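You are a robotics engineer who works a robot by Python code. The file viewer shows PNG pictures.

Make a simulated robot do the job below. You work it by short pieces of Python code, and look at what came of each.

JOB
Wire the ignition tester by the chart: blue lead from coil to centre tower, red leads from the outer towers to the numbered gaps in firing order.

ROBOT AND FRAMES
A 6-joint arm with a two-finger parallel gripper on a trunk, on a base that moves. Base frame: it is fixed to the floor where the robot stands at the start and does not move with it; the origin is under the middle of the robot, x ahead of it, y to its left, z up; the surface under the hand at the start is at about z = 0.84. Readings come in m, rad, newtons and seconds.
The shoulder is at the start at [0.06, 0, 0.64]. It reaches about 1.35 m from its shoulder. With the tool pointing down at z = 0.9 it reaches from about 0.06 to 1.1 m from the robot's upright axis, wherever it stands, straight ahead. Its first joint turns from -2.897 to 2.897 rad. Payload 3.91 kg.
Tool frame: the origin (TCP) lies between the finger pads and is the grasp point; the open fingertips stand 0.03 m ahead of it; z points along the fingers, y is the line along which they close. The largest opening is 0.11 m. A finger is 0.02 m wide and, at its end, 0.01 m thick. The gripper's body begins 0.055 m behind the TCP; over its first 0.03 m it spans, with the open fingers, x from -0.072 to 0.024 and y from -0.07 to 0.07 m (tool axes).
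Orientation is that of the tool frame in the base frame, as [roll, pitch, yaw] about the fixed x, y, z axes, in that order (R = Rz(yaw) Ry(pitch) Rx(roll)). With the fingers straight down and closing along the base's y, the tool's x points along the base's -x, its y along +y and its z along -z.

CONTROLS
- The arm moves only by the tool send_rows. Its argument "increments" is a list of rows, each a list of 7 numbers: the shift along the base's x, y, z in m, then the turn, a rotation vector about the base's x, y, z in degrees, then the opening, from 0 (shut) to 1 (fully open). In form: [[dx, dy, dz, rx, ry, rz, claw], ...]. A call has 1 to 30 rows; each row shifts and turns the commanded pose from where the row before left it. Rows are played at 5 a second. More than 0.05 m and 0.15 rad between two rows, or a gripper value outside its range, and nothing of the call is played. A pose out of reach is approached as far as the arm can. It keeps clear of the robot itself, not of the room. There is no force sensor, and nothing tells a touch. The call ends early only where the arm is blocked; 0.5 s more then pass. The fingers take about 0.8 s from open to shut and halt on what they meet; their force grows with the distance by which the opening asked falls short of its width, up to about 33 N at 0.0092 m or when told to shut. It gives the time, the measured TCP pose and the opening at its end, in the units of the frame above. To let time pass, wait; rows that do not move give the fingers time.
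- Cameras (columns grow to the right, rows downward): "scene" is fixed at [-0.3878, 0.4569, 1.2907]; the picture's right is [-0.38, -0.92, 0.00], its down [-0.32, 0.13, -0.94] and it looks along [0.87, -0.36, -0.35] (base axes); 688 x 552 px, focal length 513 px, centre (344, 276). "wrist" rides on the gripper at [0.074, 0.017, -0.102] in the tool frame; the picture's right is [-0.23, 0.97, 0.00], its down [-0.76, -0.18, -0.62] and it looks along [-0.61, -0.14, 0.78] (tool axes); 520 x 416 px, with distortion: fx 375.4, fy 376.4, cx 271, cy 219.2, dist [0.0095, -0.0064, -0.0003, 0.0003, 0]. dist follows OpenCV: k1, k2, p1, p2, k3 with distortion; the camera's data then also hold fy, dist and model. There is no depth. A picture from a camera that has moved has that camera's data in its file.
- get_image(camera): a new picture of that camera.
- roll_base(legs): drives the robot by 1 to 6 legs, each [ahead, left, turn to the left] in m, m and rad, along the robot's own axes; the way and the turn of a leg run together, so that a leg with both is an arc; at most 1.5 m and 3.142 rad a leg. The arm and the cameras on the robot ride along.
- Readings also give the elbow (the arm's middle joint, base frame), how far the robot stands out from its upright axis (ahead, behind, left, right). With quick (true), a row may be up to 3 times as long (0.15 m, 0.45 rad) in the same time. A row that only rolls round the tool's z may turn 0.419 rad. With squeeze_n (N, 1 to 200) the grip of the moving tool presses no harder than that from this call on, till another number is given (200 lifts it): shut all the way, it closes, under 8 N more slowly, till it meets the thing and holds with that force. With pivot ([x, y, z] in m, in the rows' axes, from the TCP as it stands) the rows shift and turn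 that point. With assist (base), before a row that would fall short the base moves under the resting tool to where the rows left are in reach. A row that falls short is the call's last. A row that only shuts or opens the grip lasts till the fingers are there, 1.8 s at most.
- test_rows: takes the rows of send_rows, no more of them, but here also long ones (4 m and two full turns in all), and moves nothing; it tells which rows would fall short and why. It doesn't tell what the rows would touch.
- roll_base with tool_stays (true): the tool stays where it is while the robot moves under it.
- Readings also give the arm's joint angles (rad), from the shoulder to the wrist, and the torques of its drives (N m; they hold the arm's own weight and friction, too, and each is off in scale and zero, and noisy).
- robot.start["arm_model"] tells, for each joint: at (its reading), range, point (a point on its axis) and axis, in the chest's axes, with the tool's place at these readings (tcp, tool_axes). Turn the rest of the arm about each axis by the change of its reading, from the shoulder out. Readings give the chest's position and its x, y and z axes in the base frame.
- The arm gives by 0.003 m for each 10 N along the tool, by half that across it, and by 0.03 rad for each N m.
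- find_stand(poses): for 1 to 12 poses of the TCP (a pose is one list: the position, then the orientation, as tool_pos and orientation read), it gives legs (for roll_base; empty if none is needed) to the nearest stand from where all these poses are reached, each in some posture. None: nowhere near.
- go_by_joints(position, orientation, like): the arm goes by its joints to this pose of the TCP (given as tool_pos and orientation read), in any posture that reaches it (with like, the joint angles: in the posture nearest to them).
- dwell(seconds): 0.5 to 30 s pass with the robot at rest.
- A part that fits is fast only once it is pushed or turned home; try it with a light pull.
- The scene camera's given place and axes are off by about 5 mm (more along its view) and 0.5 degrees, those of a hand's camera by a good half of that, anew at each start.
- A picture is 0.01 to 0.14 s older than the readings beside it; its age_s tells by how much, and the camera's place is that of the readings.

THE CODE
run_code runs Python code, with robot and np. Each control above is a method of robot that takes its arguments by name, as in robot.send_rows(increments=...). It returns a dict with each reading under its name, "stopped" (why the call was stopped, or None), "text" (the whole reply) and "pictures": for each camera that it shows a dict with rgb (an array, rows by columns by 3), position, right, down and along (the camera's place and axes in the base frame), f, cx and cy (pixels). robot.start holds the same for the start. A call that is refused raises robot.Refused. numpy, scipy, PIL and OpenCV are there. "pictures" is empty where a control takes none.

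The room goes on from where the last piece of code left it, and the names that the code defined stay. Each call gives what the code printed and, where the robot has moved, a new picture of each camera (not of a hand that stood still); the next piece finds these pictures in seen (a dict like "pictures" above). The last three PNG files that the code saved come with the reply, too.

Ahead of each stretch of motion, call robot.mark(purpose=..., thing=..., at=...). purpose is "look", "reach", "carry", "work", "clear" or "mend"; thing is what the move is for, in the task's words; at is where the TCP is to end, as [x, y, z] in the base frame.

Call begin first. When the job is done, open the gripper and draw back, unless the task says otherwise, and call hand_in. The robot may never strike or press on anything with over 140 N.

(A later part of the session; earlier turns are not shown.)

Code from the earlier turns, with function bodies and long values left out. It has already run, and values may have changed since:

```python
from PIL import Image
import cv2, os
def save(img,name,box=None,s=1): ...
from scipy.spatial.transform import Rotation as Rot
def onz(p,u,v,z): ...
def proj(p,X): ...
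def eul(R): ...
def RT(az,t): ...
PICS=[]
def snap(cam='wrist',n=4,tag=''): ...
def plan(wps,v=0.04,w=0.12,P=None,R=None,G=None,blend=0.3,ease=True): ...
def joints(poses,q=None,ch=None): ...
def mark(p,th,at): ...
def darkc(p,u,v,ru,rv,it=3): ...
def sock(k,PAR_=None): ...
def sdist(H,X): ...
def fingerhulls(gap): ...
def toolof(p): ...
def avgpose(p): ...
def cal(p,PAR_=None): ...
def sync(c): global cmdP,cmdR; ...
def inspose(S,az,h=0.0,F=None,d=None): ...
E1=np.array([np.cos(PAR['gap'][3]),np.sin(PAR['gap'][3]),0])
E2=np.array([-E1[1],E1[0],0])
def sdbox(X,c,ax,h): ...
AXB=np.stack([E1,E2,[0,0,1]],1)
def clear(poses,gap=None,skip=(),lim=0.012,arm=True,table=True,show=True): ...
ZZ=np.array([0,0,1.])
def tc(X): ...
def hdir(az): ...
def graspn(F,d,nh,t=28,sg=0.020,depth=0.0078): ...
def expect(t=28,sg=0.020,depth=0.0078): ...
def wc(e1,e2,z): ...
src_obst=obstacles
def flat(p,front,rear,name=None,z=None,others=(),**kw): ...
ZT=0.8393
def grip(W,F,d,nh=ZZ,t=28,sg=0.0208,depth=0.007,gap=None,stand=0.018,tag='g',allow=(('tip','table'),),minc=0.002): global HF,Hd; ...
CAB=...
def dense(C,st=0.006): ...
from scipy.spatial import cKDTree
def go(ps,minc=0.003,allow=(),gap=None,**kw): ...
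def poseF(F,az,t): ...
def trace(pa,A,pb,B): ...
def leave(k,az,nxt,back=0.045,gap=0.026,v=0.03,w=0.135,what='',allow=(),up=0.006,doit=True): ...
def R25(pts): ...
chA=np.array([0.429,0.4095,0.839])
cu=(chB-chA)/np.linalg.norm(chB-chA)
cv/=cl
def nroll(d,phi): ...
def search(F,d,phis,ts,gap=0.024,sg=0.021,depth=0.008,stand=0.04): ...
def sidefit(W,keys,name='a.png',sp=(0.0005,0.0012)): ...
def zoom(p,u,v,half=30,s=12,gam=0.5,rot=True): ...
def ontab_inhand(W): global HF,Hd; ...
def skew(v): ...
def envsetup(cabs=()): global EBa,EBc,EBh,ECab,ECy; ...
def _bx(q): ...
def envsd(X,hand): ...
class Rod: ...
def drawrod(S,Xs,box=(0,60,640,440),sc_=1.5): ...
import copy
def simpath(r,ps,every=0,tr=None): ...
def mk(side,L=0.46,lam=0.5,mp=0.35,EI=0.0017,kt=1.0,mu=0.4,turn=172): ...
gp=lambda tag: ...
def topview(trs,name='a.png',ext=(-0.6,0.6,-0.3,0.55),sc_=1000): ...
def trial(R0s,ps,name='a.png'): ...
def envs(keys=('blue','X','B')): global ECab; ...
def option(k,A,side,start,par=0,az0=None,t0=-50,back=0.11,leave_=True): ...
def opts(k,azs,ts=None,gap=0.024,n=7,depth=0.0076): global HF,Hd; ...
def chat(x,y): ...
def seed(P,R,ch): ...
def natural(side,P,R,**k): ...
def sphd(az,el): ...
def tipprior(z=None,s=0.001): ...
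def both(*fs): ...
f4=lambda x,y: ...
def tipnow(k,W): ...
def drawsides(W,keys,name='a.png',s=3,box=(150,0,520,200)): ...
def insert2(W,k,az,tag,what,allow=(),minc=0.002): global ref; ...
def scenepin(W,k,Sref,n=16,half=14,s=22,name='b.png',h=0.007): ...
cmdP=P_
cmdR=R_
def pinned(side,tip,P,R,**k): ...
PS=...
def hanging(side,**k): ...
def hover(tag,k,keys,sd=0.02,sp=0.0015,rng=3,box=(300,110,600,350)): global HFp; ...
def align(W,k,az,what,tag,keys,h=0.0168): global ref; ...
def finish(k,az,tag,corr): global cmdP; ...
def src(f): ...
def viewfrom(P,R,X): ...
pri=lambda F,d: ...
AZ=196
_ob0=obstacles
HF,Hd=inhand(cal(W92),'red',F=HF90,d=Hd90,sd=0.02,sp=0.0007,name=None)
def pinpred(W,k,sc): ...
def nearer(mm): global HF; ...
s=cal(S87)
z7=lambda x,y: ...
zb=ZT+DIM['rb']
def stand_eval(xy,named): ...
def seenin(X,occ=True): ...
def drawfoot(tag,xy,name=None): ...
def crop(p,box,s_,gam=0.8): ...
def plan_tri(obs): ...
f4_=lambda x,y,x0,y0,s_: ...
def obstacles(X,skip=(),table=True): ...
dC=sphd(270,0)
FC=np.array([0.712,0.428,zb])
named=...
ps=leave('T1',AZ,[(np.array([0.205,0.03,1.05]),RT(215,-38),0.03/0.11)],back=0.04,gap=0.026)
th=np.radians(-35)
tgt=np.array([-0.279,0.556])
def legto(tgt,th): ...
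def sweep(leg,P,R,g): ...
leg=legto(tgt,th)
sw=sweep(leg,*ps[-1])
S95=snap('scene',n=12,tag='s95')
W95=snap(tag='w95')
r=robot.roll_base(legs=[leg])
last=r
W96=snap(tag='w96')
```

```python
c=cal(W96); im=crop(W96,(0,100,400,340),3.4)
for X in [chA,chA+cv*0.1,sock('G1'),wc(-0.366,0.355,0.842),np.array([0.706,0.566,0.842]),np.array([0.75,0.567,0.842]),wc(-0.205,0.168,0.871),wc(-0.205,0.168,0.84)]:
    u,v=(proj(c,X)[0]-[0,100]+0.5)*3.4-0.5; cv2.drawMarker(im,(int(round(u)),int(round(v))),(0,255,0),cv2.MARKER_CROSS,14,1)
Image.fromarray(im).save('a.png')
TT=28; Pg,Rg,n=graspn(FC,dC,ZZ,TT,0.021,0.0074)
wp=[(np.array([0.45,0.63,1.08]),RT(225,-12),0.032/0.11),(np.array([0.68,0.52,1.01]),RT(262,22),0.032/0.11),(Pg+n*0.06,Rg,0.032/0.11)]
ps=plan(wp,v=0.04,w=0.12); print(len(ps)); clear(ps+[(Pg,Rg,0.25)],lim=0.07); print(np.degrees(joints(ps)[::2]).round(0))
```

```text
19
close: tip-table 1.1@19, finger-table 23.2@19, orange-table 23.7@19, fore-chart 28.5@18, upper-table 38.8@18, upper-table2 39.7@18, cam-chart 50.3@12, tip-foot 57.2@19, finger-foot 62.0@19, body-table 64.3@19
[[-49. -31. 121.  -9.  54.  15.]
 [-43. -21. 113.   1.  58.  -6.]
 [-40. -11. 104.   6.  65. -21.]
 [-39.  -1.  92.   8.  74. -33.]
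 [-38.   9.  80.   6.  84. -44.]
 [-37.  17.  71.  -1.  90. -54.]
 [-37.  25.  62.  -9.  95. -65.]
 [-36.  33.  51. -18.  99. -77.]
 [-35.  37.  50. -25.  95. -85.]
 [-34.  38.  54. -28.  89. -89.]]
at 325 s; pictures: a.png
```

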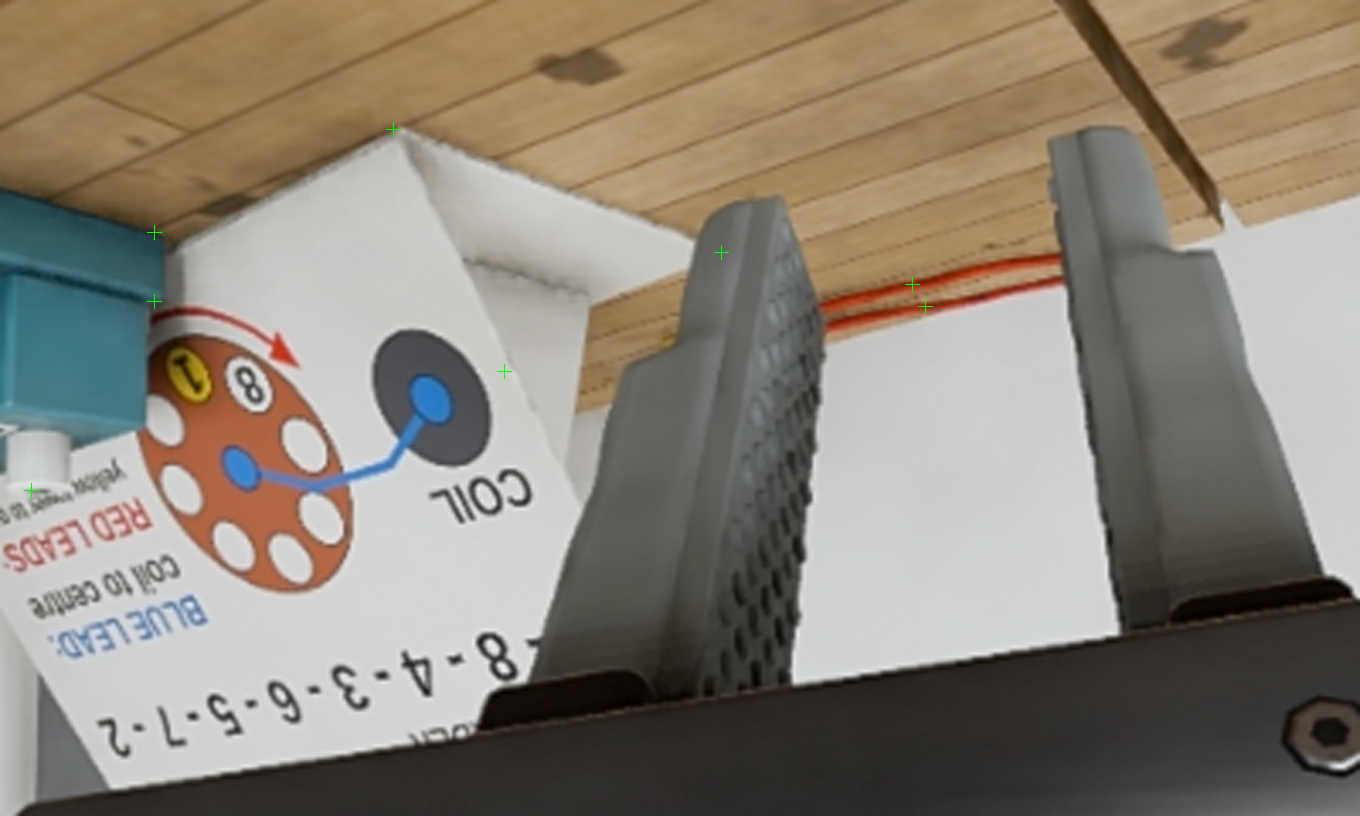

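```python
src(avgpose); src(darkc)
K0=onz(s,144,369.7,ZT)
for tag in [p['tag'] for p in PICS if p['cam']=='wrist']:
    p=gp(tag); cc=cal(p)
    if (K0-cc['position'])@cc['along']<0.05: continue
    u,v=proj(cc,K0)[0]
    if 12<u<508 and 12<v<326-u*0.155 and all(sdist(H,np.array([[u,v]]))[0]>10 for H in fingerhulls(p['gap'])):
        o=cc['position']; L=o+np.linspace(0.02,0.98,400)[:,None]*(K0-o); O=src_obst(L); dm=min(O[k].min() for k in('chart','base','cap','bar','coil'))
        if dm<0.003: continue
        D=np.linalg.norm(K0-o); uu,vv=darkc(cc,u,v,9*0.4/D,6*0.4/D); print(tag,round(D,2),round(u,1),round(v,1),round(uu,1),round(vv,1),onz(cc,uu,vv,ZT).round(4))
print(K0, onz(s,*darkc(s,144,369.7,8,4),ZT))
drawsides(W96,['G1'],name='b.png',s=10,box=(0,210,60,270))
print(W96['tool_pos'],last['tool_pos'],eul(W96['R']),last['orientation'],toolof(c))
```

```text
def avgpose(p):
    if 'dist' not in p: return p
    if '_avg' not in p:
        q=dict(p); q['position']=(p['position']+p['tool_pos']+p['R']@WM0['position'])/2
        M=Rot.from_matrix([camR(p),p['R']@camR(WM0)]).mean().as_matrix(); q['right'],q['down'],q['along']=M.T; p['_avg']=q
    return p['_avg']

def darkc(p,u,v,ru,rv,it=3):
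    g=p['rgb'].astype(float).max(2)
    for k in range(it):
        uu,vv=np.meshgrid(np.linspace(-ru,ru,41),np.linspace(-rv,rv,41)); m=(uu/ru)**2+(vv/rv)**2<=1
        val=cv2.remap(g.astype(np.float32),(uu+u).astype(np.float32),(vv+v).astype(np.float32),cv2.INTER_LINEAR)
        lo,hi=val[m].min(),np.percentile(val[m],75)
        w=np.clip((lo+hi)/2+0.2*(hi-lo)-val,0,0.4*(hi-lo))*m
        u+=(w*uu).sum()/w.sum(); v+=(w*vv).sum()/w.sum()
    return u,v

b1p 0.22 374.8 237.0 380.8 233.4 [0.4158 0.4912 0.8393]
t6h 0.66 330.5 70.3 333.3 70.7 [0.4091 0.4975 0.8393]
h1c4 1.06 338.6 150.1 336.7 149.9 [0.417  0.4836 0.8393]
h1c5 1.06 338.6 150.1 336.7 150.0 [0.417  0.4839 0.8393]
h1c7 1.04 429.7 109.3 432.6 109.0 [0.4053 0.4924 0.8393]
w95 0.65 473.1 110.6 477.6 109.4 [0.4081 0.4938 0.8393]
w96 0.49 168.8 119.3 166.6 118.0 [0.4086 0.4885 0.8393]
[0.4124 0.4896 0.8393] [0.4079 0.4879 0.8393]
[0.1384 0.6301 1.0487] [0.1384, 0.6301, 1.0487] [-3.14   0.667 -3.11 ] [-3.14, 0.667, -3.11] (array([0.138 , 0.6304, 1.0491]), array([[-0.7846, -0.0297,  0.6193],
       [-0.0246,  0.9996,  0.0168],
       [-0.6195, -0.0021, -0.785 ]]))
at 325 s; pictures: b.png
```

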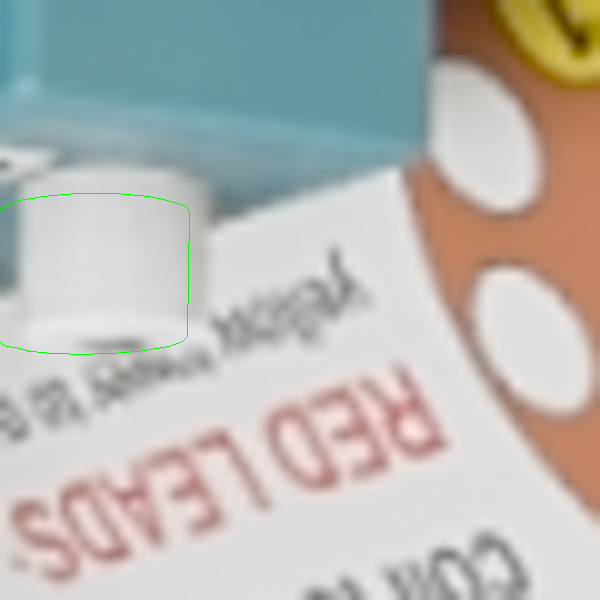

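```python
mark('reach','red lead behind the chart',Pg); go(ps)
W97=snap(tag='w97')
Image.fromarray(crop(W97,(0,0,520,340),2.5,1)).save('a.png')
```

```text
close: 
t 329.9 stopped None pos [0.7105 0.4553 0.933 ] err mm [-1.5  1.3  1.9] rot err deg [-0.25 -0.13 -0.06] gap 0.031 q [-34.  37.  55. -28.  89. -88.]
at 330 s; pictures: scene, wrist, a.png
```

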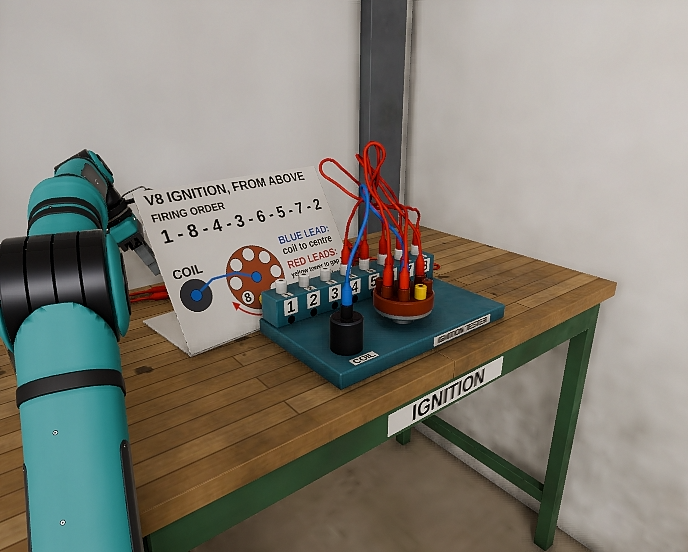

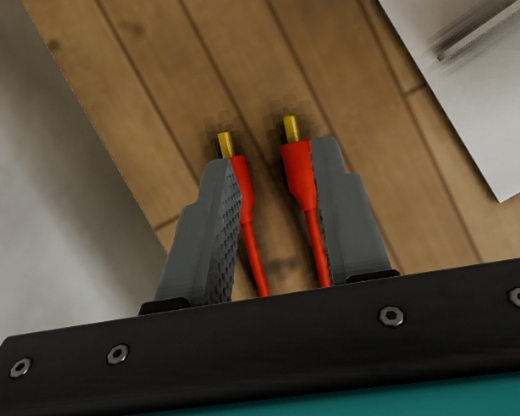

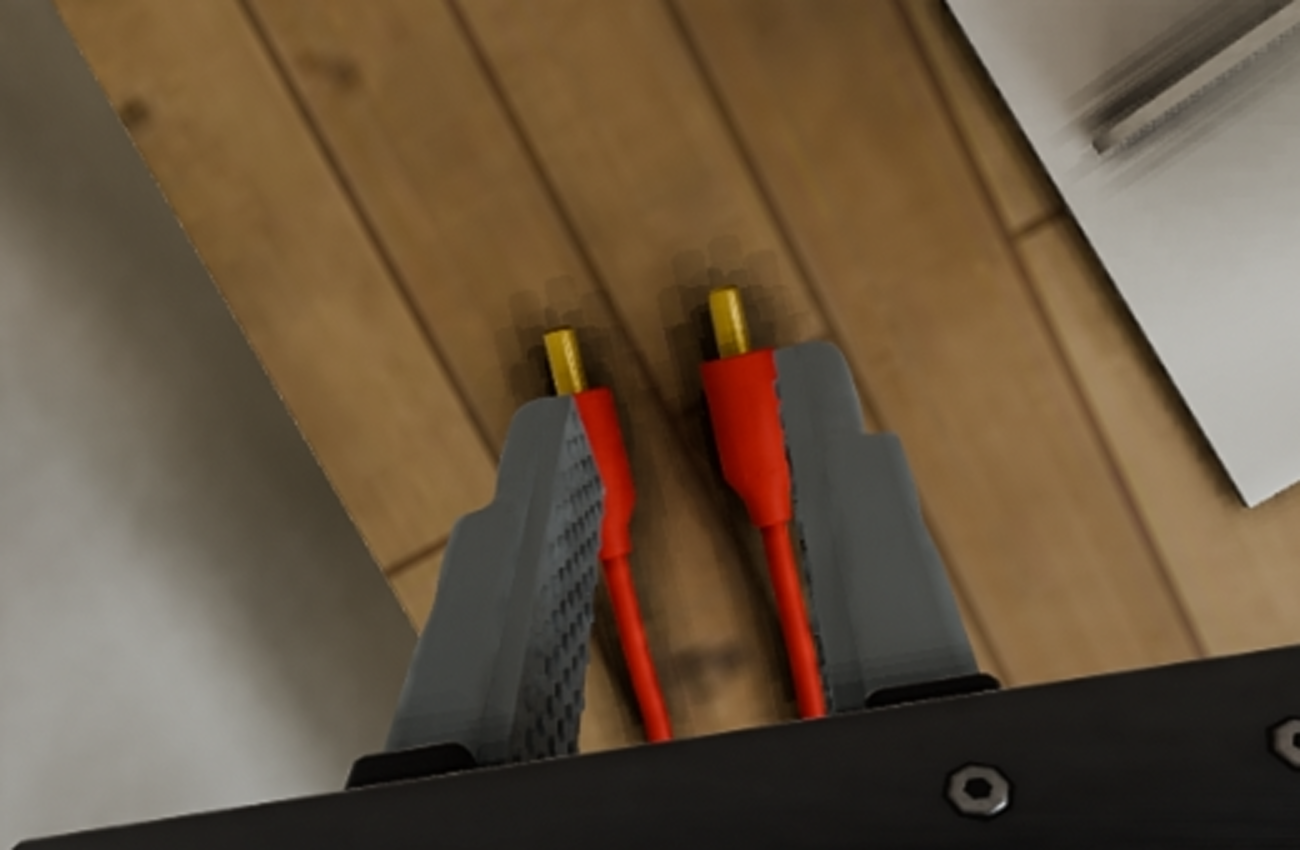

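```python
c=cal(W97)
FC,dC=flat(c,(295.5,142),(308,207),name='a.png'); FC2,dC2=flat(c,(229,158),(246,220))
print('foot corner',tc(onz(c,499.5,202,ZT+0.003)),'gusset',tc(onz(c,440,60,ZT+0.004)), 'spacing',np.linalg.norm(FC-FC2))
search(FC,dC,[0],[26,28,30],gap=0.026,depth=0.0074)
Pg,Rg,n=graspn(FC,dC,ZZ,28,0.021,0.0074); b=clear([(Pg,Rg,0.25)],lim=0.06)
opts('T3',[76,81,86],[28],gap=0.022,depth=0.0074)
```

```text
plug F [0.7038 0.4315 0.8477] d [ 0.0261 -0.9997 -0.0017] az -88.5 el -0.1 n 118 rms 0.35 {}
plug F [0.7419 0.4325 0.8477] d [ 0.0264 -0.9997 -0.0009] az -88.5 el -0.1 n 110 rms 0.32 {}
foot corner [-0.37   0.351 -0.109] gusset [-0.286  0.35  -0.108] spacing 0.03818631777976353
t 26 phi 0 n az -89 el 90 [-33.  36.  63. -26.  82. -87.] tip-table 1
t 28 phi 0 n az -89 el 90 [-34.  36.  63. -28.  82. -86.] tip-table 1
t 30 phi 0 n az -89 el 90 [-34.  36.  64. -30.  82. -86.] tip-table 1
close: tip-table 1.1@0, finger-table 23.1@0, orange-table 23.9@0, fore-chart 34.1@0, upper-table 47.6@0, upper-table2 47.7@0, tip-foot 50.5@0, finger-foot 55.7@0
T3 28 76 [-11.  14.  95. -65.  74. 103.] cam-G1 -1, orange-~B -1, tip-plugT2 1, tip-plugT4 3, cam-G2 3, tip-T2 4, orange-~blue 10
T3 28 81 [-10.  12.  97. -66.  69. 101.] cam-G1 -2, orange-~B -2, tip-plugT2 2, tip-T2 4, tip-plugT4 5, orange-~blue 7, finger-plugT2 9
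T3 28 86 [-10.  10.  99. -67.  64. 100.] orange-~B -0, tip-plugT2 2, tip-T2 4, orange-~blue 4, cam-G1 5, tip-plugT4 7, finger-plugT2 7
at 330 s; pictures: a.png
```

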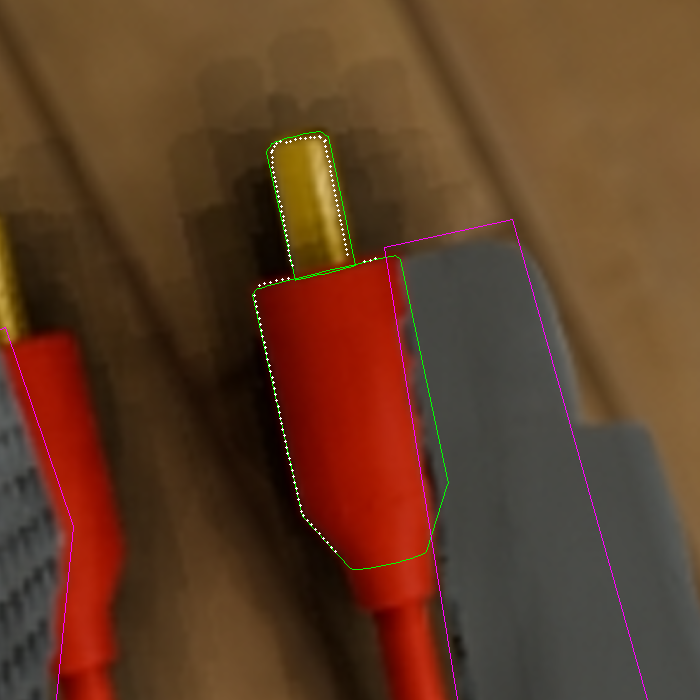

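```python
opts('T3',[82,86,90,94],[22,25,28,31],gap=0.022,depth=0.0074,n=9)
S98=snap('scene',n=6,tag='s98')
Image.fromarray(drawrod(S98,[dense(CAB[k]) for k in ['blue','X','B','D','E','H']],box=(290,120,460,330),sc_=5)).save('a.png')
```

```text
T3 22 82 [-11.  12.  99. -73.  70. 106.] cam-bar -3, cam-G1 -2, tip-plugT2 2, tip-T2 3, orange-~B 4, tip-plugT4 5, finger-plugT2 9, tip-~B 10, tip-T4 12
T3 22 86 [-11.  11. 101. -75.  66. 105.] cam-bar -1, tip-plugT2 2, tip-T2 3, orange-~B 6, cam-G1 7, finger-plugT2 7, tip-plugT4 7, body-~blue 8, tip-~B 10
T3 22 90 [-10.  10. 103. -76.  61. 104.] cam-bar 1, tip-plugT2 2, body-~blue 2, tip-T2 3, finger-plugT2 5, orange-~blue 8, tip-plugT4 8, orange-~B 8, tip-~B 10
T3 22 94 [-10.   8. 104. -78.  57. 104.] body-~blue -1, tip-plugT2 1, finger-plugT2 3, tip-T2 3, body-plugK 5, orange-~blue 5, cam-bar 7, finger-~B 9, tip-~B 9
T3 25 82 [-11.  12.  98. -70.  69. 103.] cam-G1 -2, orange-~B -1, tip-plugT2 2, tip-T2 3, cam-bar 5, tip-plugT4 5, finger-plugT2 9, tip-~B 10, orange-~blue 10
T3 25 86 [-10.  11. 100. -71.  65. 102.] orange-~B 2, tip-plugT2 2, tip-T2 3, cam-G1 6, finger-plugT2 7, tip-plugT4 7, orange-~blue 7, cam-bar 7, body-~blue 8
T3 25 90 [-10.   9. 102. -72.  61. 101.] tip-plugT2 2, body-~blue 2, tip-T2 3, orange-~B 3, orange-~blue 4, finger-plugT2 5, tip-plugT4 8, cam-bar 10, tip-~B 10
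T3 25 94 [ -9.   8. 103. -73.  57. 100.] body-~blue -1, tip-plugT2 1, orange-~blue 2, finger-plugT2 3, tip-T2 3, orange-~B 5, finger-~B 8, body-plugK 8, tip-~B 9
T3 28 82 [-10.  12.  97. -67.  68. 101.] cam-G1 -2, orange-~B -2, tip-plugT2 2, tip-T2 4, tip-plugT4 5, orange-~blue 6, finger-plugT2 9, tip-~B 10, tip-~X 12
T3 28 86 [-10.  10.  99. -67.  64. 100.] orange-~B -0, tip-plugT2 2, tip-T2 4, orange-~blue 4, cam-G1 5, tip-plugT4 7, finger-plugT2 7, body-~blue 7, tip-~B 10
T3 28 90 [-10.   9. 101. -68.  60.  98.] orange-~B -1, tip-plugT2 2, body-~blue 2, orange-~blue 2, tip-T2 4, finger-plugT2 5, tip-plugT4 8, finger-~B 10, tip-~B 10
T3 28 94 [ -9.   8. 102. -69.  56.  97.] body-~blue -0, orange-~B 1, orange-~blue 1, tip-plugT2 1, finger-plugT2 3, tip-T2 4, finger-~B 8, body-plugK 8, tip-~B 9
T3 31 82 [-10.  12.  96. -63.  68.  99.] orange-~B -2, tip-plugT2 2, cam-G1 3, orange-~blue 3, tip-T2 4, tip-plugT4 5, finger-plugT2 9, tip-~B 10, tip-~X 12
T3 31 86 [-10.  10.  98. -64.  64.  97.] orange-~B -1, orange-~blue 1, tip-plugT2 2, tip-T2 4, cam-G1 6, tip-plugT4 7, finger-plugT2 7, body-~blue 7, tip-~B 10
T3 31 90 [ -9.   9. 100. -64.  60.  95.] orange-~B -1, orange-~blue 0, body-~blue 2, tip-plugT2 2, tip-T2 4, finger-plugT2 5, tip-plugT4 8, finger-~B 9, tip-~B 10
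T3 31 94 [ -9.   8. 101. -65.  56.  93.] body-~blue -1, orange-~B -1, orange-~blue 1, tip-plugT2 1, finger-plugT2 3, tip-T2 4, finger-~B 7, body-plugK 9, tip-~B 9
at 330 s; pictures: a.png
```

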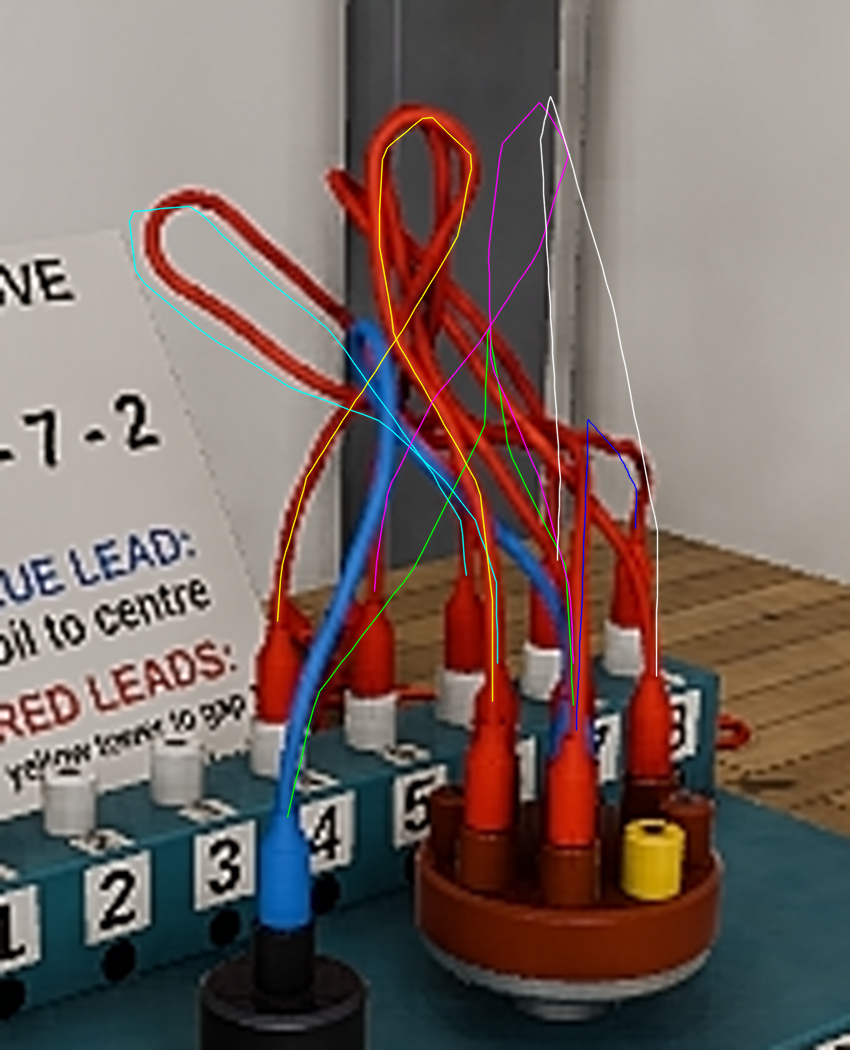

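```python
W99=grip(W97,FC,dC,t=25,sg=0.0212,depth=0.0072,gap=0.026,tag='w99')
print(last['finger_gap']); ontab_inhand(W99)
```

```text
sync [-0.7  0.6  1.8] [-0.24 -0.16 -0.11]
close: tip-table 1.2@5
t 332.0 stopped None pos [0.703  0.4549 0.8711] err mm [-0.1 -1.1 -0.4] rot err deg [-0.02  0.08  0.34] gap 0.0153 q [-33.  35.  63. -25.  81. -88.]
force [ 0.4 -0.1  2.8]
expect [0.0123 0.     0.0319]
plug F [0.704  0.4321 0.8467] d [ 0.0338 -0.9985  0.0425] az -88.1 el 2.4 n 100 rms 0.15 {}
in hand F [ 0.0105 -0.0003  0.032 ] d [ 0.9239 -0.0011  0.3826] angle 22.5 tip [ 0.0243 -0.0003  0.0377]
0.0153
plug F [0.7038 0.4322 0.8477] d [ 0.0456 -0.999   0.0026] az -87.4 el 0.1 n 100 rms 0.21 {}
in hand [ 0.0109 -0.0001  0.031 ] [ 0.9079 -0.0039  0.4192] angle 24.8
at 332 s; pictures: scene, wrist, b.png
```

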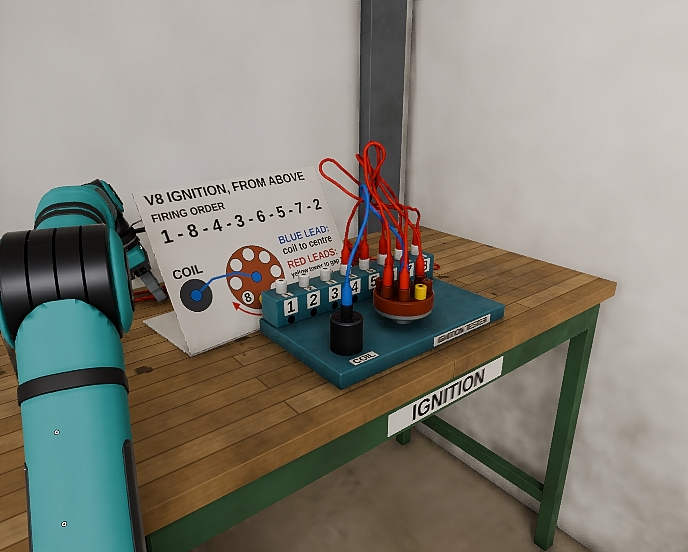

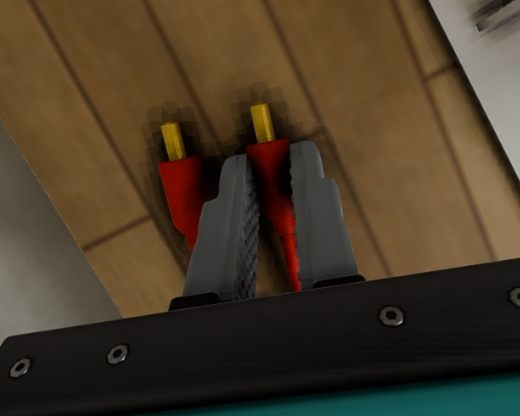

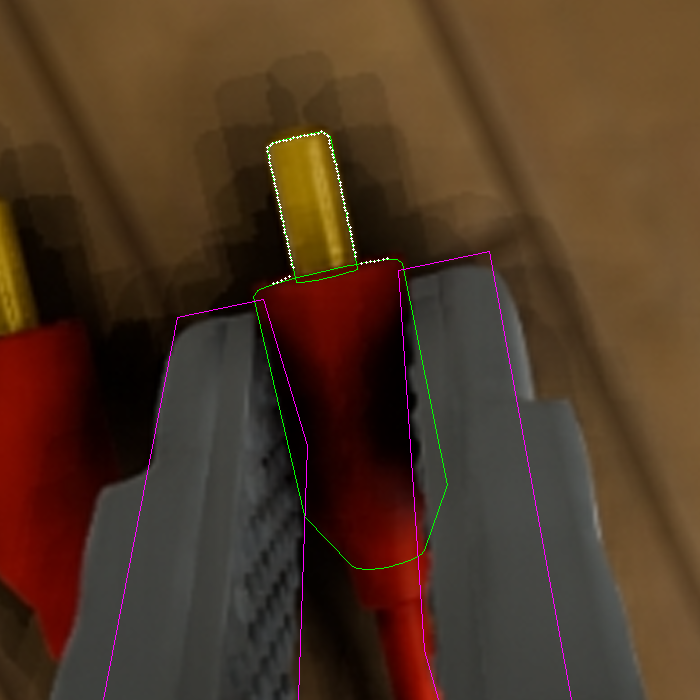

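```python
HF99,Hd99=HF.copy(),Hd.copy()
CAB['blue']=np.array([sock('K')+[0,0,0.04],wc(-0.149,-0.018,1.03),wc(-0.125,0.015,1.085),wc(-0.09,0.04,1.13),wc(-0.06,0.05,1.135),wc(-0.035,0.04,1.09),wc(-0.005,0.008,1.04),sock('C')+[0,0,0.04]])
envs(('blue','X','B','H'))
AZ=86; Ph,Rh=inspose(sock('T3'),AZ,0.022)
wpA=[(*poseF([0.70,0.49,0.98],265,8),0),(*poseF([0.68,0.57,1.20],235,-28),0),(*poseF([0.53,0.63,1.26],185,-48),0),(*poseF(wc(-0.47,0.11,1.25),135,-55),0),(*poseF(wc(-0.33,0.05,1.19),102,-60),0)]
wpB=[(Ph+hdir(AZ)*0.11+[0,0,0.05],Rh,0),(Ph+hdir(AZ)*0.03+[0,0,0.008],Rh,0),(Ph,Rh,0)]
ps=plan(wpA+wpB,v=0.04,w=0.13); print(len(ps)); clear(ps,lim=0.03); print(np.degrees(joints(ps)[::3]).round(0))
import time; t0=time.time()
R0=[mk(-1,L=0.468,turn=180,**PS[i]).start(cmdP,cmdR) for i in (0,1)]
rs,trs=trial(R0,ps+[(*inspose(sock('T3'),AZ,0),0)]); print(time.time()-t0)
```

```text
39
close: upper-table -97.3@14, upper-table2 -96.5@23, fore-table -89.7@34, fore-base -3.6@38, orange-~blue -0.2@37, orange-~B 2.1@38, body-~blue 3.1@38, tip-plugT2 5.3@38, fore-bar 6.9@38, cam-G1 7.9@38, tip-~B 10.3@38, tip-plugT4 10.9@38, finger-plugT2 11.1@38, finger-~B 12.3@38, tip-~X 12.8@38, tip-table 19.8@0, fore-chart 20.8@0, fore-foot 21.0@34, body-plugK 22.6@38, tip-T3 23.5@38, tip-T2 23.9@38, tip-plugC 24.4@38, tip-~blue 26.0@38, cam-bar 26.6@38, fore-G1 27.0@38, tip-T4 27.5@38
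[[-33.  36.  60. -23.  84. -88.]
 [-33.  38.  44.  -9.  99. -87.]
 [-31.  40.  28.   8. 107. -71.]
 [ nan  nan  nan  nan  nan  nan]
 [-32.  57. -28.  23. 119. -23.]
 [-36.  61. -45.   9. 121.  -6.]
 [-41.  62. -57. -13. 125.   1.]
 [-45.  64. -65. -40. 129.  -2.]
 [-45.  65. -71. -65. 127.  -6.]
 [-38.  71. -74. -78. 122.  -4.]
 [-29.  79. -78. -79. 118.   1.]
 [-22.  87. -79. -76. 114.   8.]
 [-15.  93. -80. -70. 111.  14.]]
 free plug [-0.227 -0.025 -0.101] az 77 el -47 apex [-0.116 -0.11   0.127]
 free plug [-0.226 -0.028 -0.1  ] az 78 el -50 apex [-0.121 -0.105  0.134]
21.75090217590332
at 332 s; pictures: a.png
```

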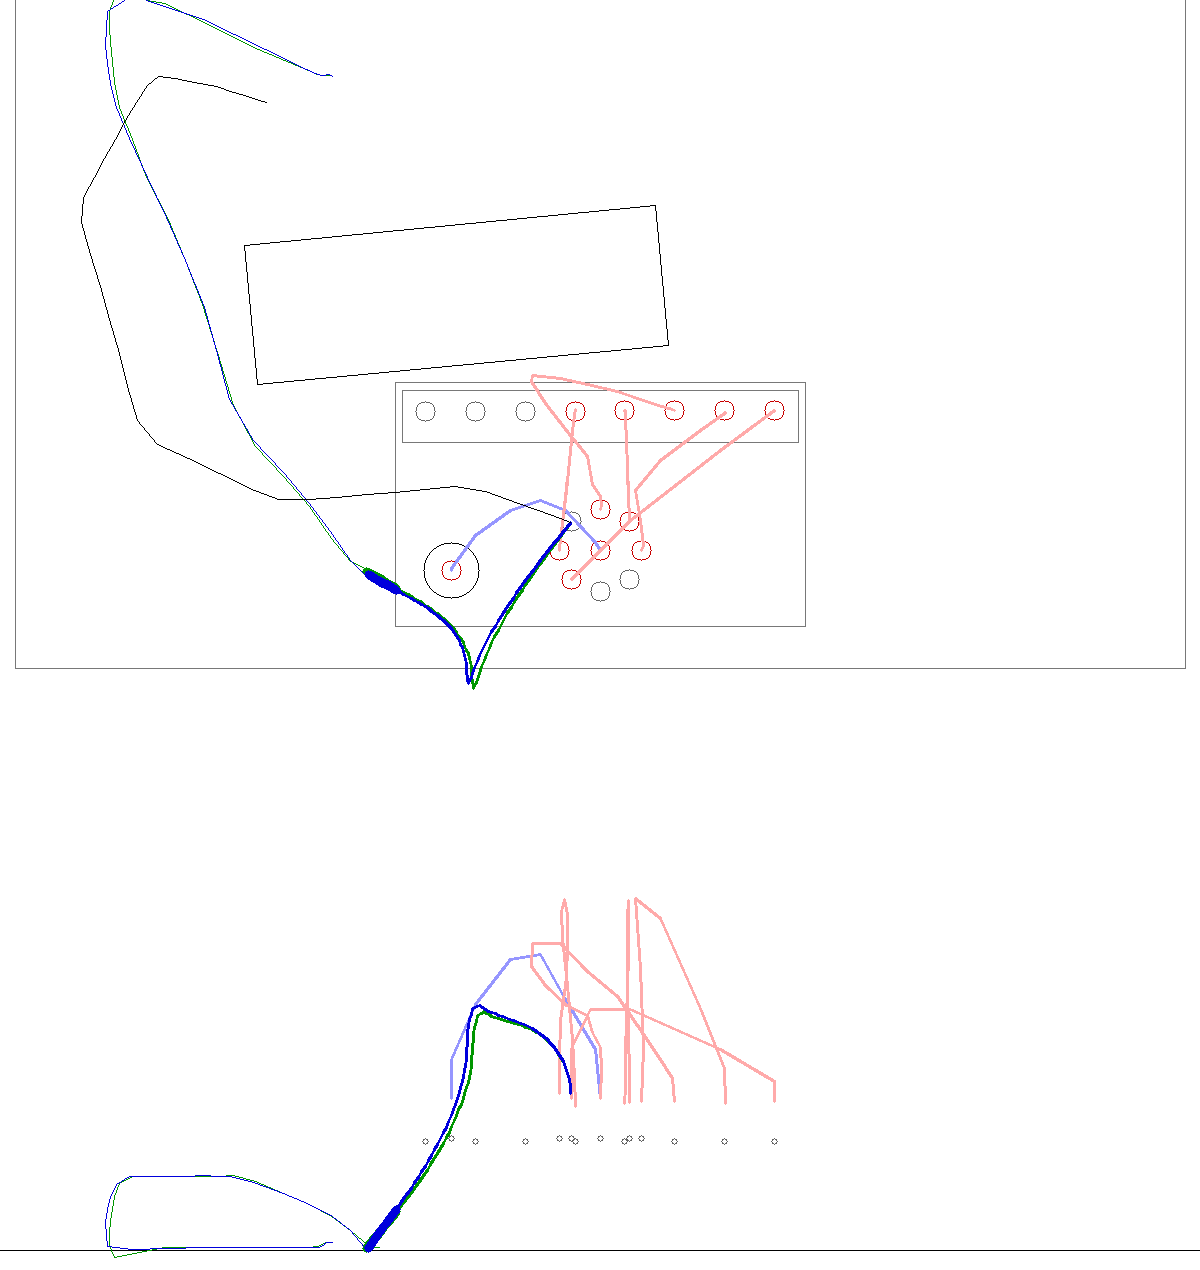

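```python
ECab=cKDTree(np.vstack([D_[D_[:,2]<1.10] for D_ in [dense(CAB[k],0.002) for k in('blue','X','B','H')]]))
def pathC(e2a,zs,e1s=-0.37):
    wpA=[(*poseF([0.695,0.50,0.96],265,12),0),(*poseF([0.61,0.63,1.12],238,-22),0),(*poseF([0.47,0.68,1.22],190,-45),0),(*poseF(wc(-0.52,0.13,1.22),140,-55),0),(*poseF(wc(e1s,e2a,zs),105,-60),0)]
    wpB=[(Ph+hdir(AZ)*0.13+[0,0,0.035],Rh,0),(Ph+hdir(AZ)*0.03+[0,0,0.008],Rh,0),(Ph,Rh,0)]
    return plan(wpA+wpB,v=0.04,w=0.13)
ps=pathC(0.11,1.10); print(len(ps)); clear(ps,lim=0.03); print(np.degrees(joints(ps)[::3]).round(0))
rs,trs=trial(R0,ps+[(*inspose(sock('T3'),AZ,0),0)])
```

```text
39
close: orange-~blue 0.3@37, orange-~B 2.1@38, body-~blue 3.1@38, tip-plugT2 5.3@38, cam-G1 7.9@38, tip-~B 10.3@38, tip-plugT4 10.9@38, finger-plugT2 11.1@38, finger-~B 12.3@38, tip-~X 12.8@38, tip-table 18.4@0, body-plugK 22.6@38, tip-T3 23.5@38, tip-T2 23.9@38, fore-chart 24.1@0, tip-plugC 24.4@38, tip-~blue 26.0@38, cam-bar 26.6@38, tip-T4 27.5@38
[[-33.  36.  61. -23.  84. -88.]
 [-34.  36.  48. -11.  97. -84.]
 [-34.  30.  48.   5.  97. -69.]
 [-35.  23.  54.  18.  90. -53.]
 [-37.  11.  67.  16.  73. -34.]
 [-42.   1.  77.   5.  60.  -9.]
 [-47.  -6.  84. -16.  56.  20.]
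 [-50. -10.  90. -37.  62.  48.]
 [-50. -11.  94. -51.  72.  69.]
 [-43.  -6.  99. -59.  78.  86.]
 [-33.  -2. 101. -63.  78.  94.]
 [-24.   4. 100. -66.  76. 100.]
 [-15.   8.  99. -69.  70. 101.]]
 free plug [-0.248  0.035 -0.102] az 67 el -37 apex [-0.15  -0.09   0.108]
 free plug [-0.31   0.075 -0.103] az 75 el -34 apex [-0.194 -0.016  0.113]
at 332 s; pictures: a.png
```

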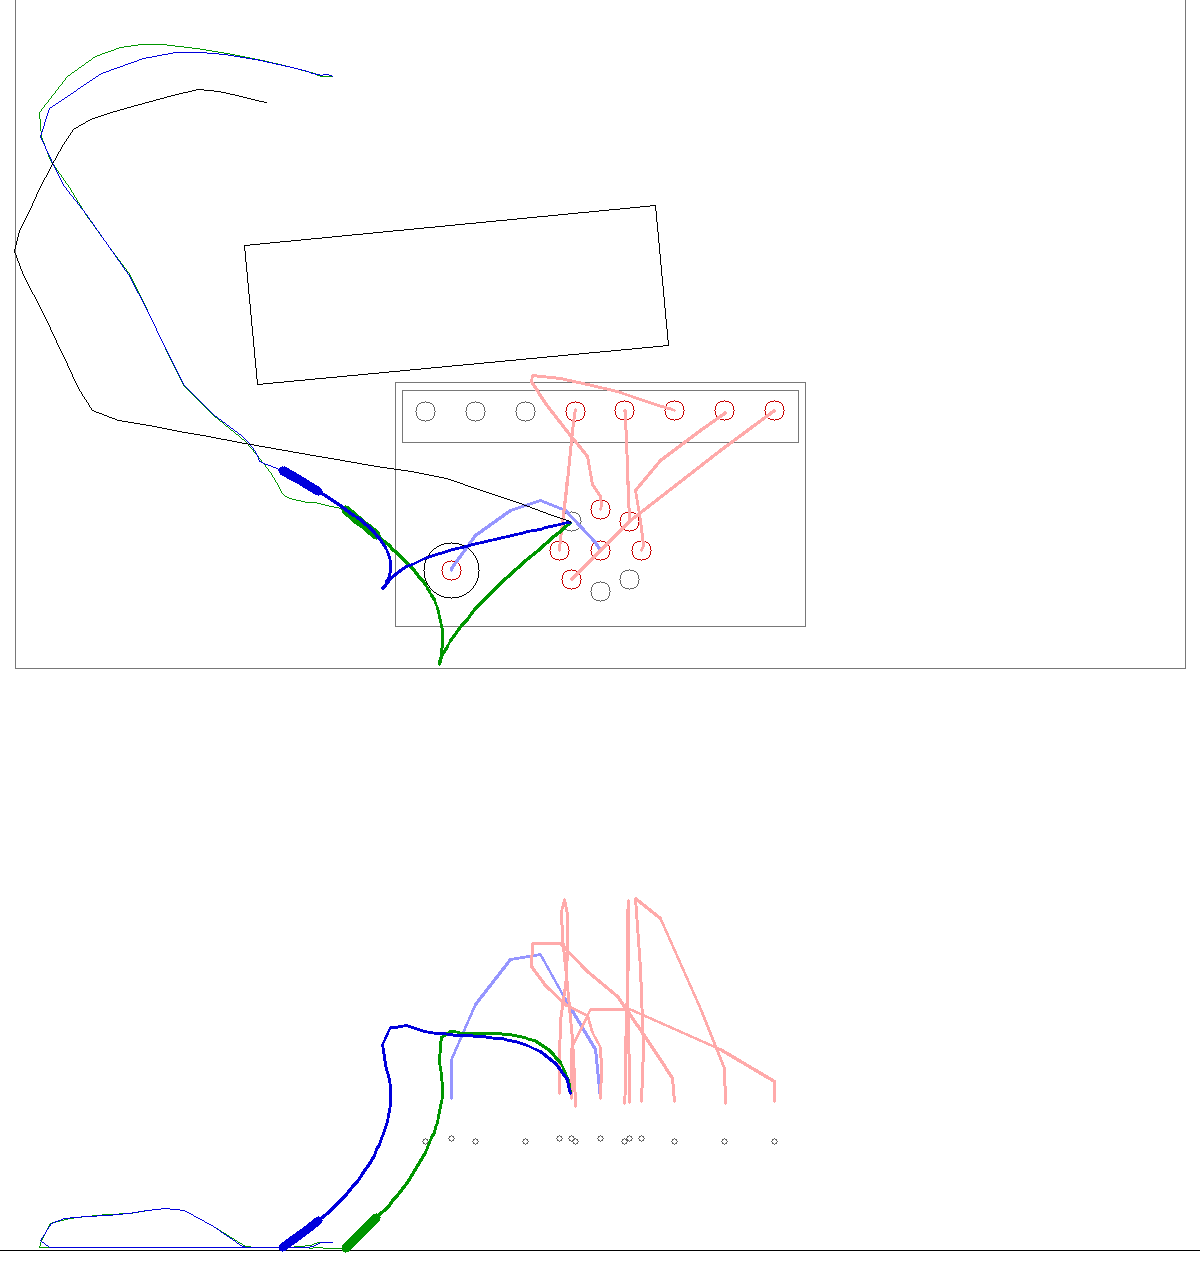

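```python
wpA=[(*poseF([0.695,0.50,0.96],265,12),0),(*poseF([0.615,0.615,1.13],238,-22),0),(*poseF([0.47,0.66,1.23],190,-45),0),(*poseF(wc(-0.51,0.125,1.22),140,-55),0),(*poseF(wc(-0.37,0.10,1.10),105,-60),0),(Ph+hdir(AZ)*0.15+[0,0,0.04],Rh,0)]
ps=plan(wpA,v=0.04,w=0.13); print(len(ps))
mark('carry','red lead to the tower for gap 3',Ph); go(ps)
W100=snap(tag='w100'); S100=snap('scene',n=8,tag='s100')
Image.fromarray(crop(W100,(0,0,520,340),2.5,0.9)[::-1,::-1]).save('a.png'); save(S100['rgb'],'b.png',(120,100,480,400),3.6)
```

```text
35
close: 
t 338.8 stopped None pos [0.3585 0.3983 1.1055] err mm [-2.8 -1.4 -2. ] rot err deg [-0.1   0.19  0.17] gap 0.0153 q [-37.  -4. 101. -62.  79.  93.]
t 340.7 stopped None pos [0.3969 0.2406 1.0355] err mm [ 0.4 -2.2 -0.2] rot err deg [-0.14  0.32  0.16] gap 0.0153 q [-23.   6.  99. -67.  78. 102.]
at 341 s; pictures: scene, wrist, a.png, b.png
```

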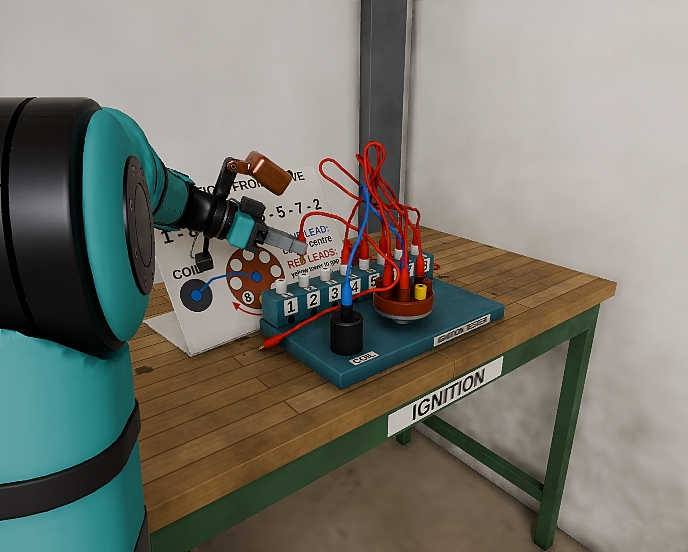

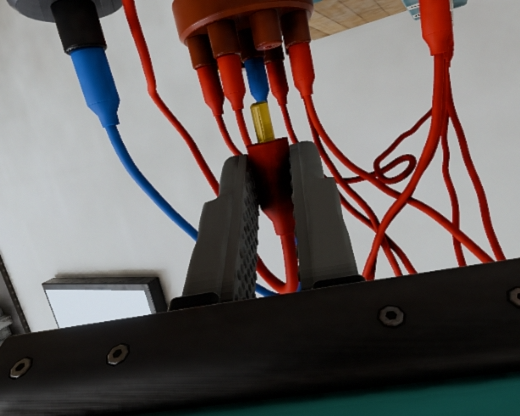

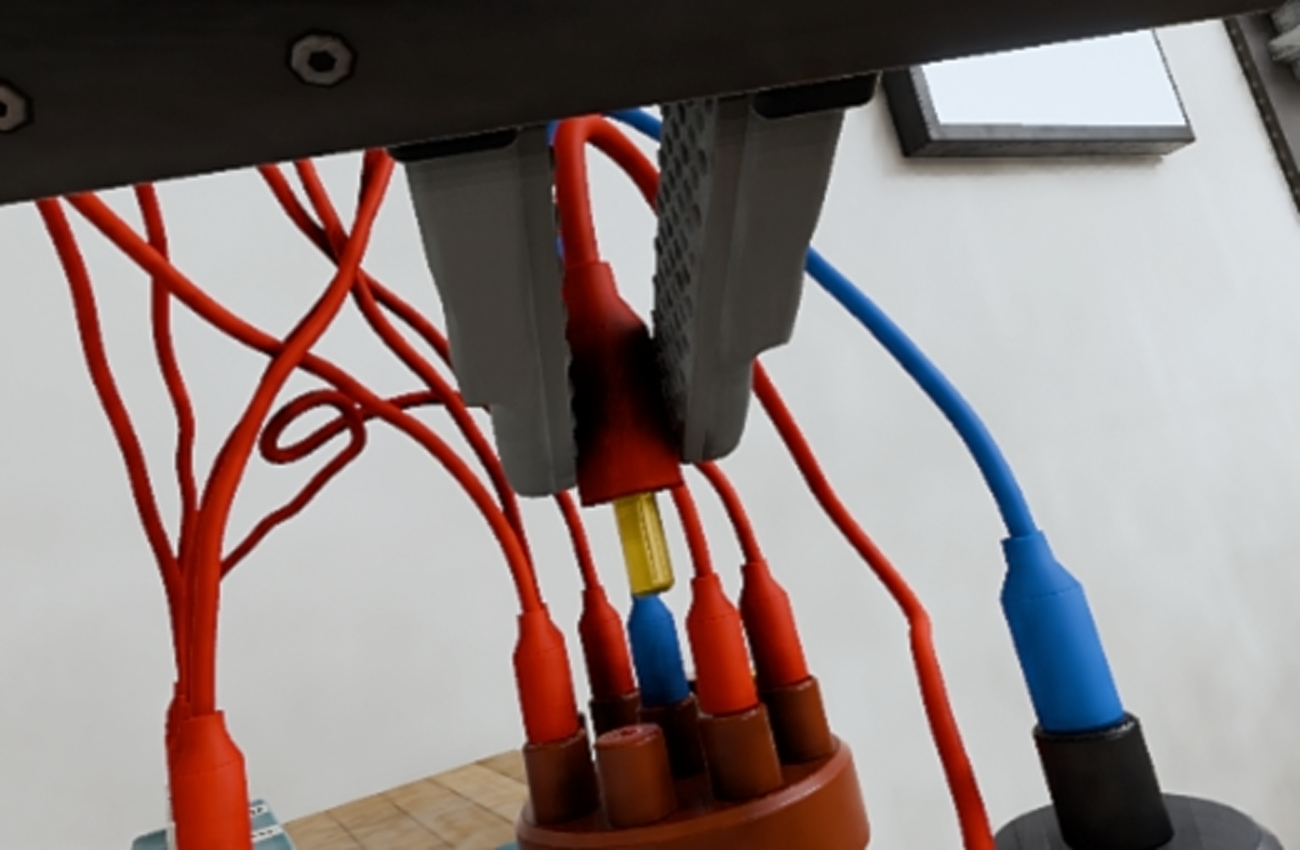

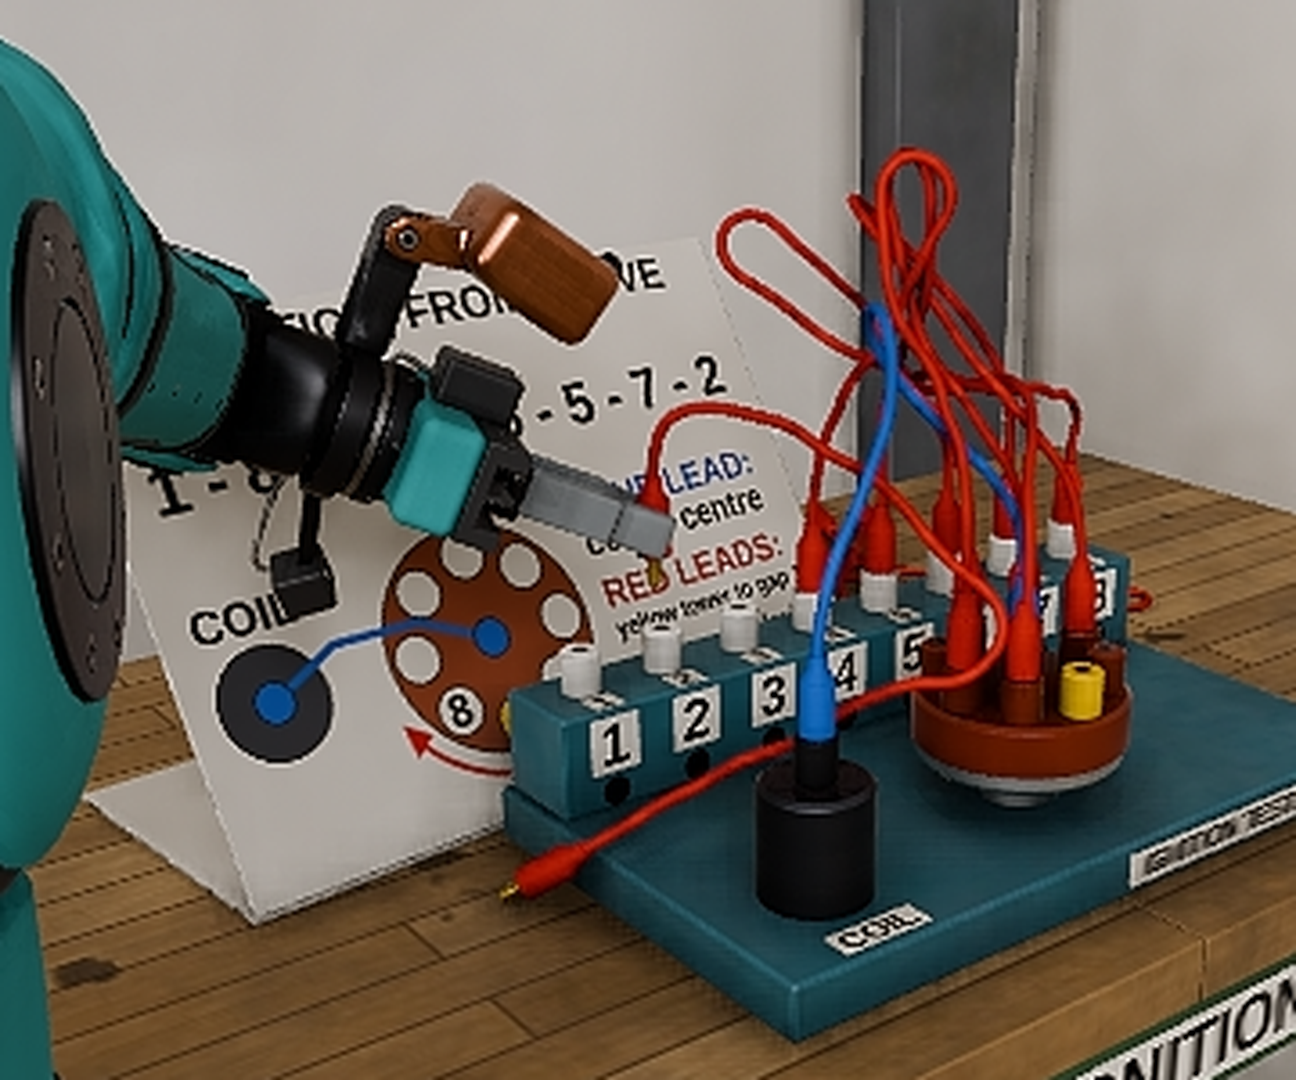

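```python
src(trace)
c=cal(W100); s=cal(S100)
A_=lambda pts:[(519.5-(x+0.5)/2.5,339.5-(y+0.5)/2.5) for x,y in pts]
B_=lambda pts:[(120+(x+0.5)/3.6-0.5,100+(y+0.5)/3.6-0.5) for x,y in pts]
blueW=A_([(1025,535),(1005,485),(960,410),(900,345),(815,260),(720,175),(640,122),(600,112)])
blueS=B_([(818,650),(822,600),(838,545),(868,485),(888,420),(891,360),(885,320),(875,308)])
Xb=trace(c,blueW,s,blueS); print([tc(x).tolist() for x in Xb])
redW=A_([(585,262),(570,180),(580,130),(620,140),(660,200),(760,375),(820,490),(900,590),(920,630),(935,720),(975,840)])
redS=B_([(655,480),(660,435),(700,410),(780,425),(850,462),(920,525),(985,590),(1003,630),(985,668),(940,682),(860,700),(790,745),(700,785),(590,845)])
Xr=trace(c,redW,s,redS); print([tc(x).tolist() for x in Xr])
Tf=onz(s,*B_([(503,893)])[0],ZT+0.003); print('free tip',tc(Tf))
```

```text
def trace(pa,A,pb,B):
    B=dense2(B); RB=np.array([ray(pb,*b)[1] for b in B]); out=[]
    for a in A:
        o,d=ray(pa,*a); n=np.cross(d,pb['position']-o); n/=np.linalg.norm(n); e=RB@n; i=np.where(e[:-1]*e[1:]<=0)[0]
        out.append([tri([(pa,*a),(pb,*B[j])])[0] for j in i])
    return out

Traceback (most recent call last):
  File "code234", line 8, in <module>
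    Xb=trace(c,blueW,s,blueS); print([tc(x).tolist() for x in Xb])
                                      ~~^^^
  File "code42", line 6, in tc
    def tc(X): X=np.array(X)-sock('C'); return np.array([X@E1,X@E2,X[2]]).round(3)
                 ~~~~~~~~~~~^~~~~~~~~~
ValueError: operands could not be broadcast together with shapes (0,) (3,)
at 341 s; pictures: none, as the robot has not moved
```

```python
Xb=trace(c,blueW,s,blueS); print([[tc(x).tolist() for x in l] for l in Xb])
redW=A_([(585,262),(570,180),(580,130),(620,140),(660,200),(760,375),(820,490),(900,590),(920,630),(935,720),(975,840)])
redS=B_([(655,480),(660,435),(700,410),(780,425),(850,462),(920,525),(985,590),(1003,630),(985,668),(940,682),(860,700),(790,745),(700,785),(590,845)])
Xr=trace(c,redW,s,redS); print([[tc(x).tolist() for x in l] for l in Xr])
Tf=onz(s,*B_([(503,893)])[0],ZT+0.003); print('free tip',tc(Tf))
R1=[]
for i in (0,1,2):
    r=copy.deepcopy(R0[min(i,1)]); 
    if i==2: r.mu=0.3
    simpath(r,ps); r.say(); R1.append(r)
Image.fromarray(drawrod(S100,[r.X for r in R1],box=(200,140,480,400),sc_=4)).save('a.png')
```

```text
[[], [[-0.148, -0.021, 0.048]], [[-0.143, -0.019, 0.067]], [[-0.133, -0.016, 0.085]], [[-0.113, -0.015, 0.114]], [[-0.095, -0.004, 0.147]], [[-0.084, 0.011, 0.169]], [[-0.08, 0.021, 0.174]]]
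[[[-0.165, 0.079, 0.101], [-0.111, 0.051, 0.119]], [[-0.164, 0.078, 0.117], [-0.139, 0.065, 0.128]], [], [[-0.167, 0.068, 0.123], [-0.15, 0.058, 0.132]], [[-0.173, 0.066, 0.109], [-0.129, 0.038, 0.127]], [[-0.088, -0.006, 0.09]], [[-0.065, -0.034, 0.056]], [[-0.072, -0.049, 0.023]], [[-0.09, -0.036, 0.014]], [[-0.12, -0.008, 0.001]], [[-0.139, 0.007, -0.016]]]
free tip [-0.24   0.114 -0.109]
 free plug [-0.302  0.043 -0.099] az 50 el -62 apex [-0.215  0.025  0.16 ]
 free plug [-0.327  0.073 -0.099] az 49 el -58 apex [-0.226  0.035  0.158]
 free plug [-0.315  0.059 -0.099] az 49 el -60 apex [-0.221  0.03   0.159]
at 341 s; pictures: a.png
```

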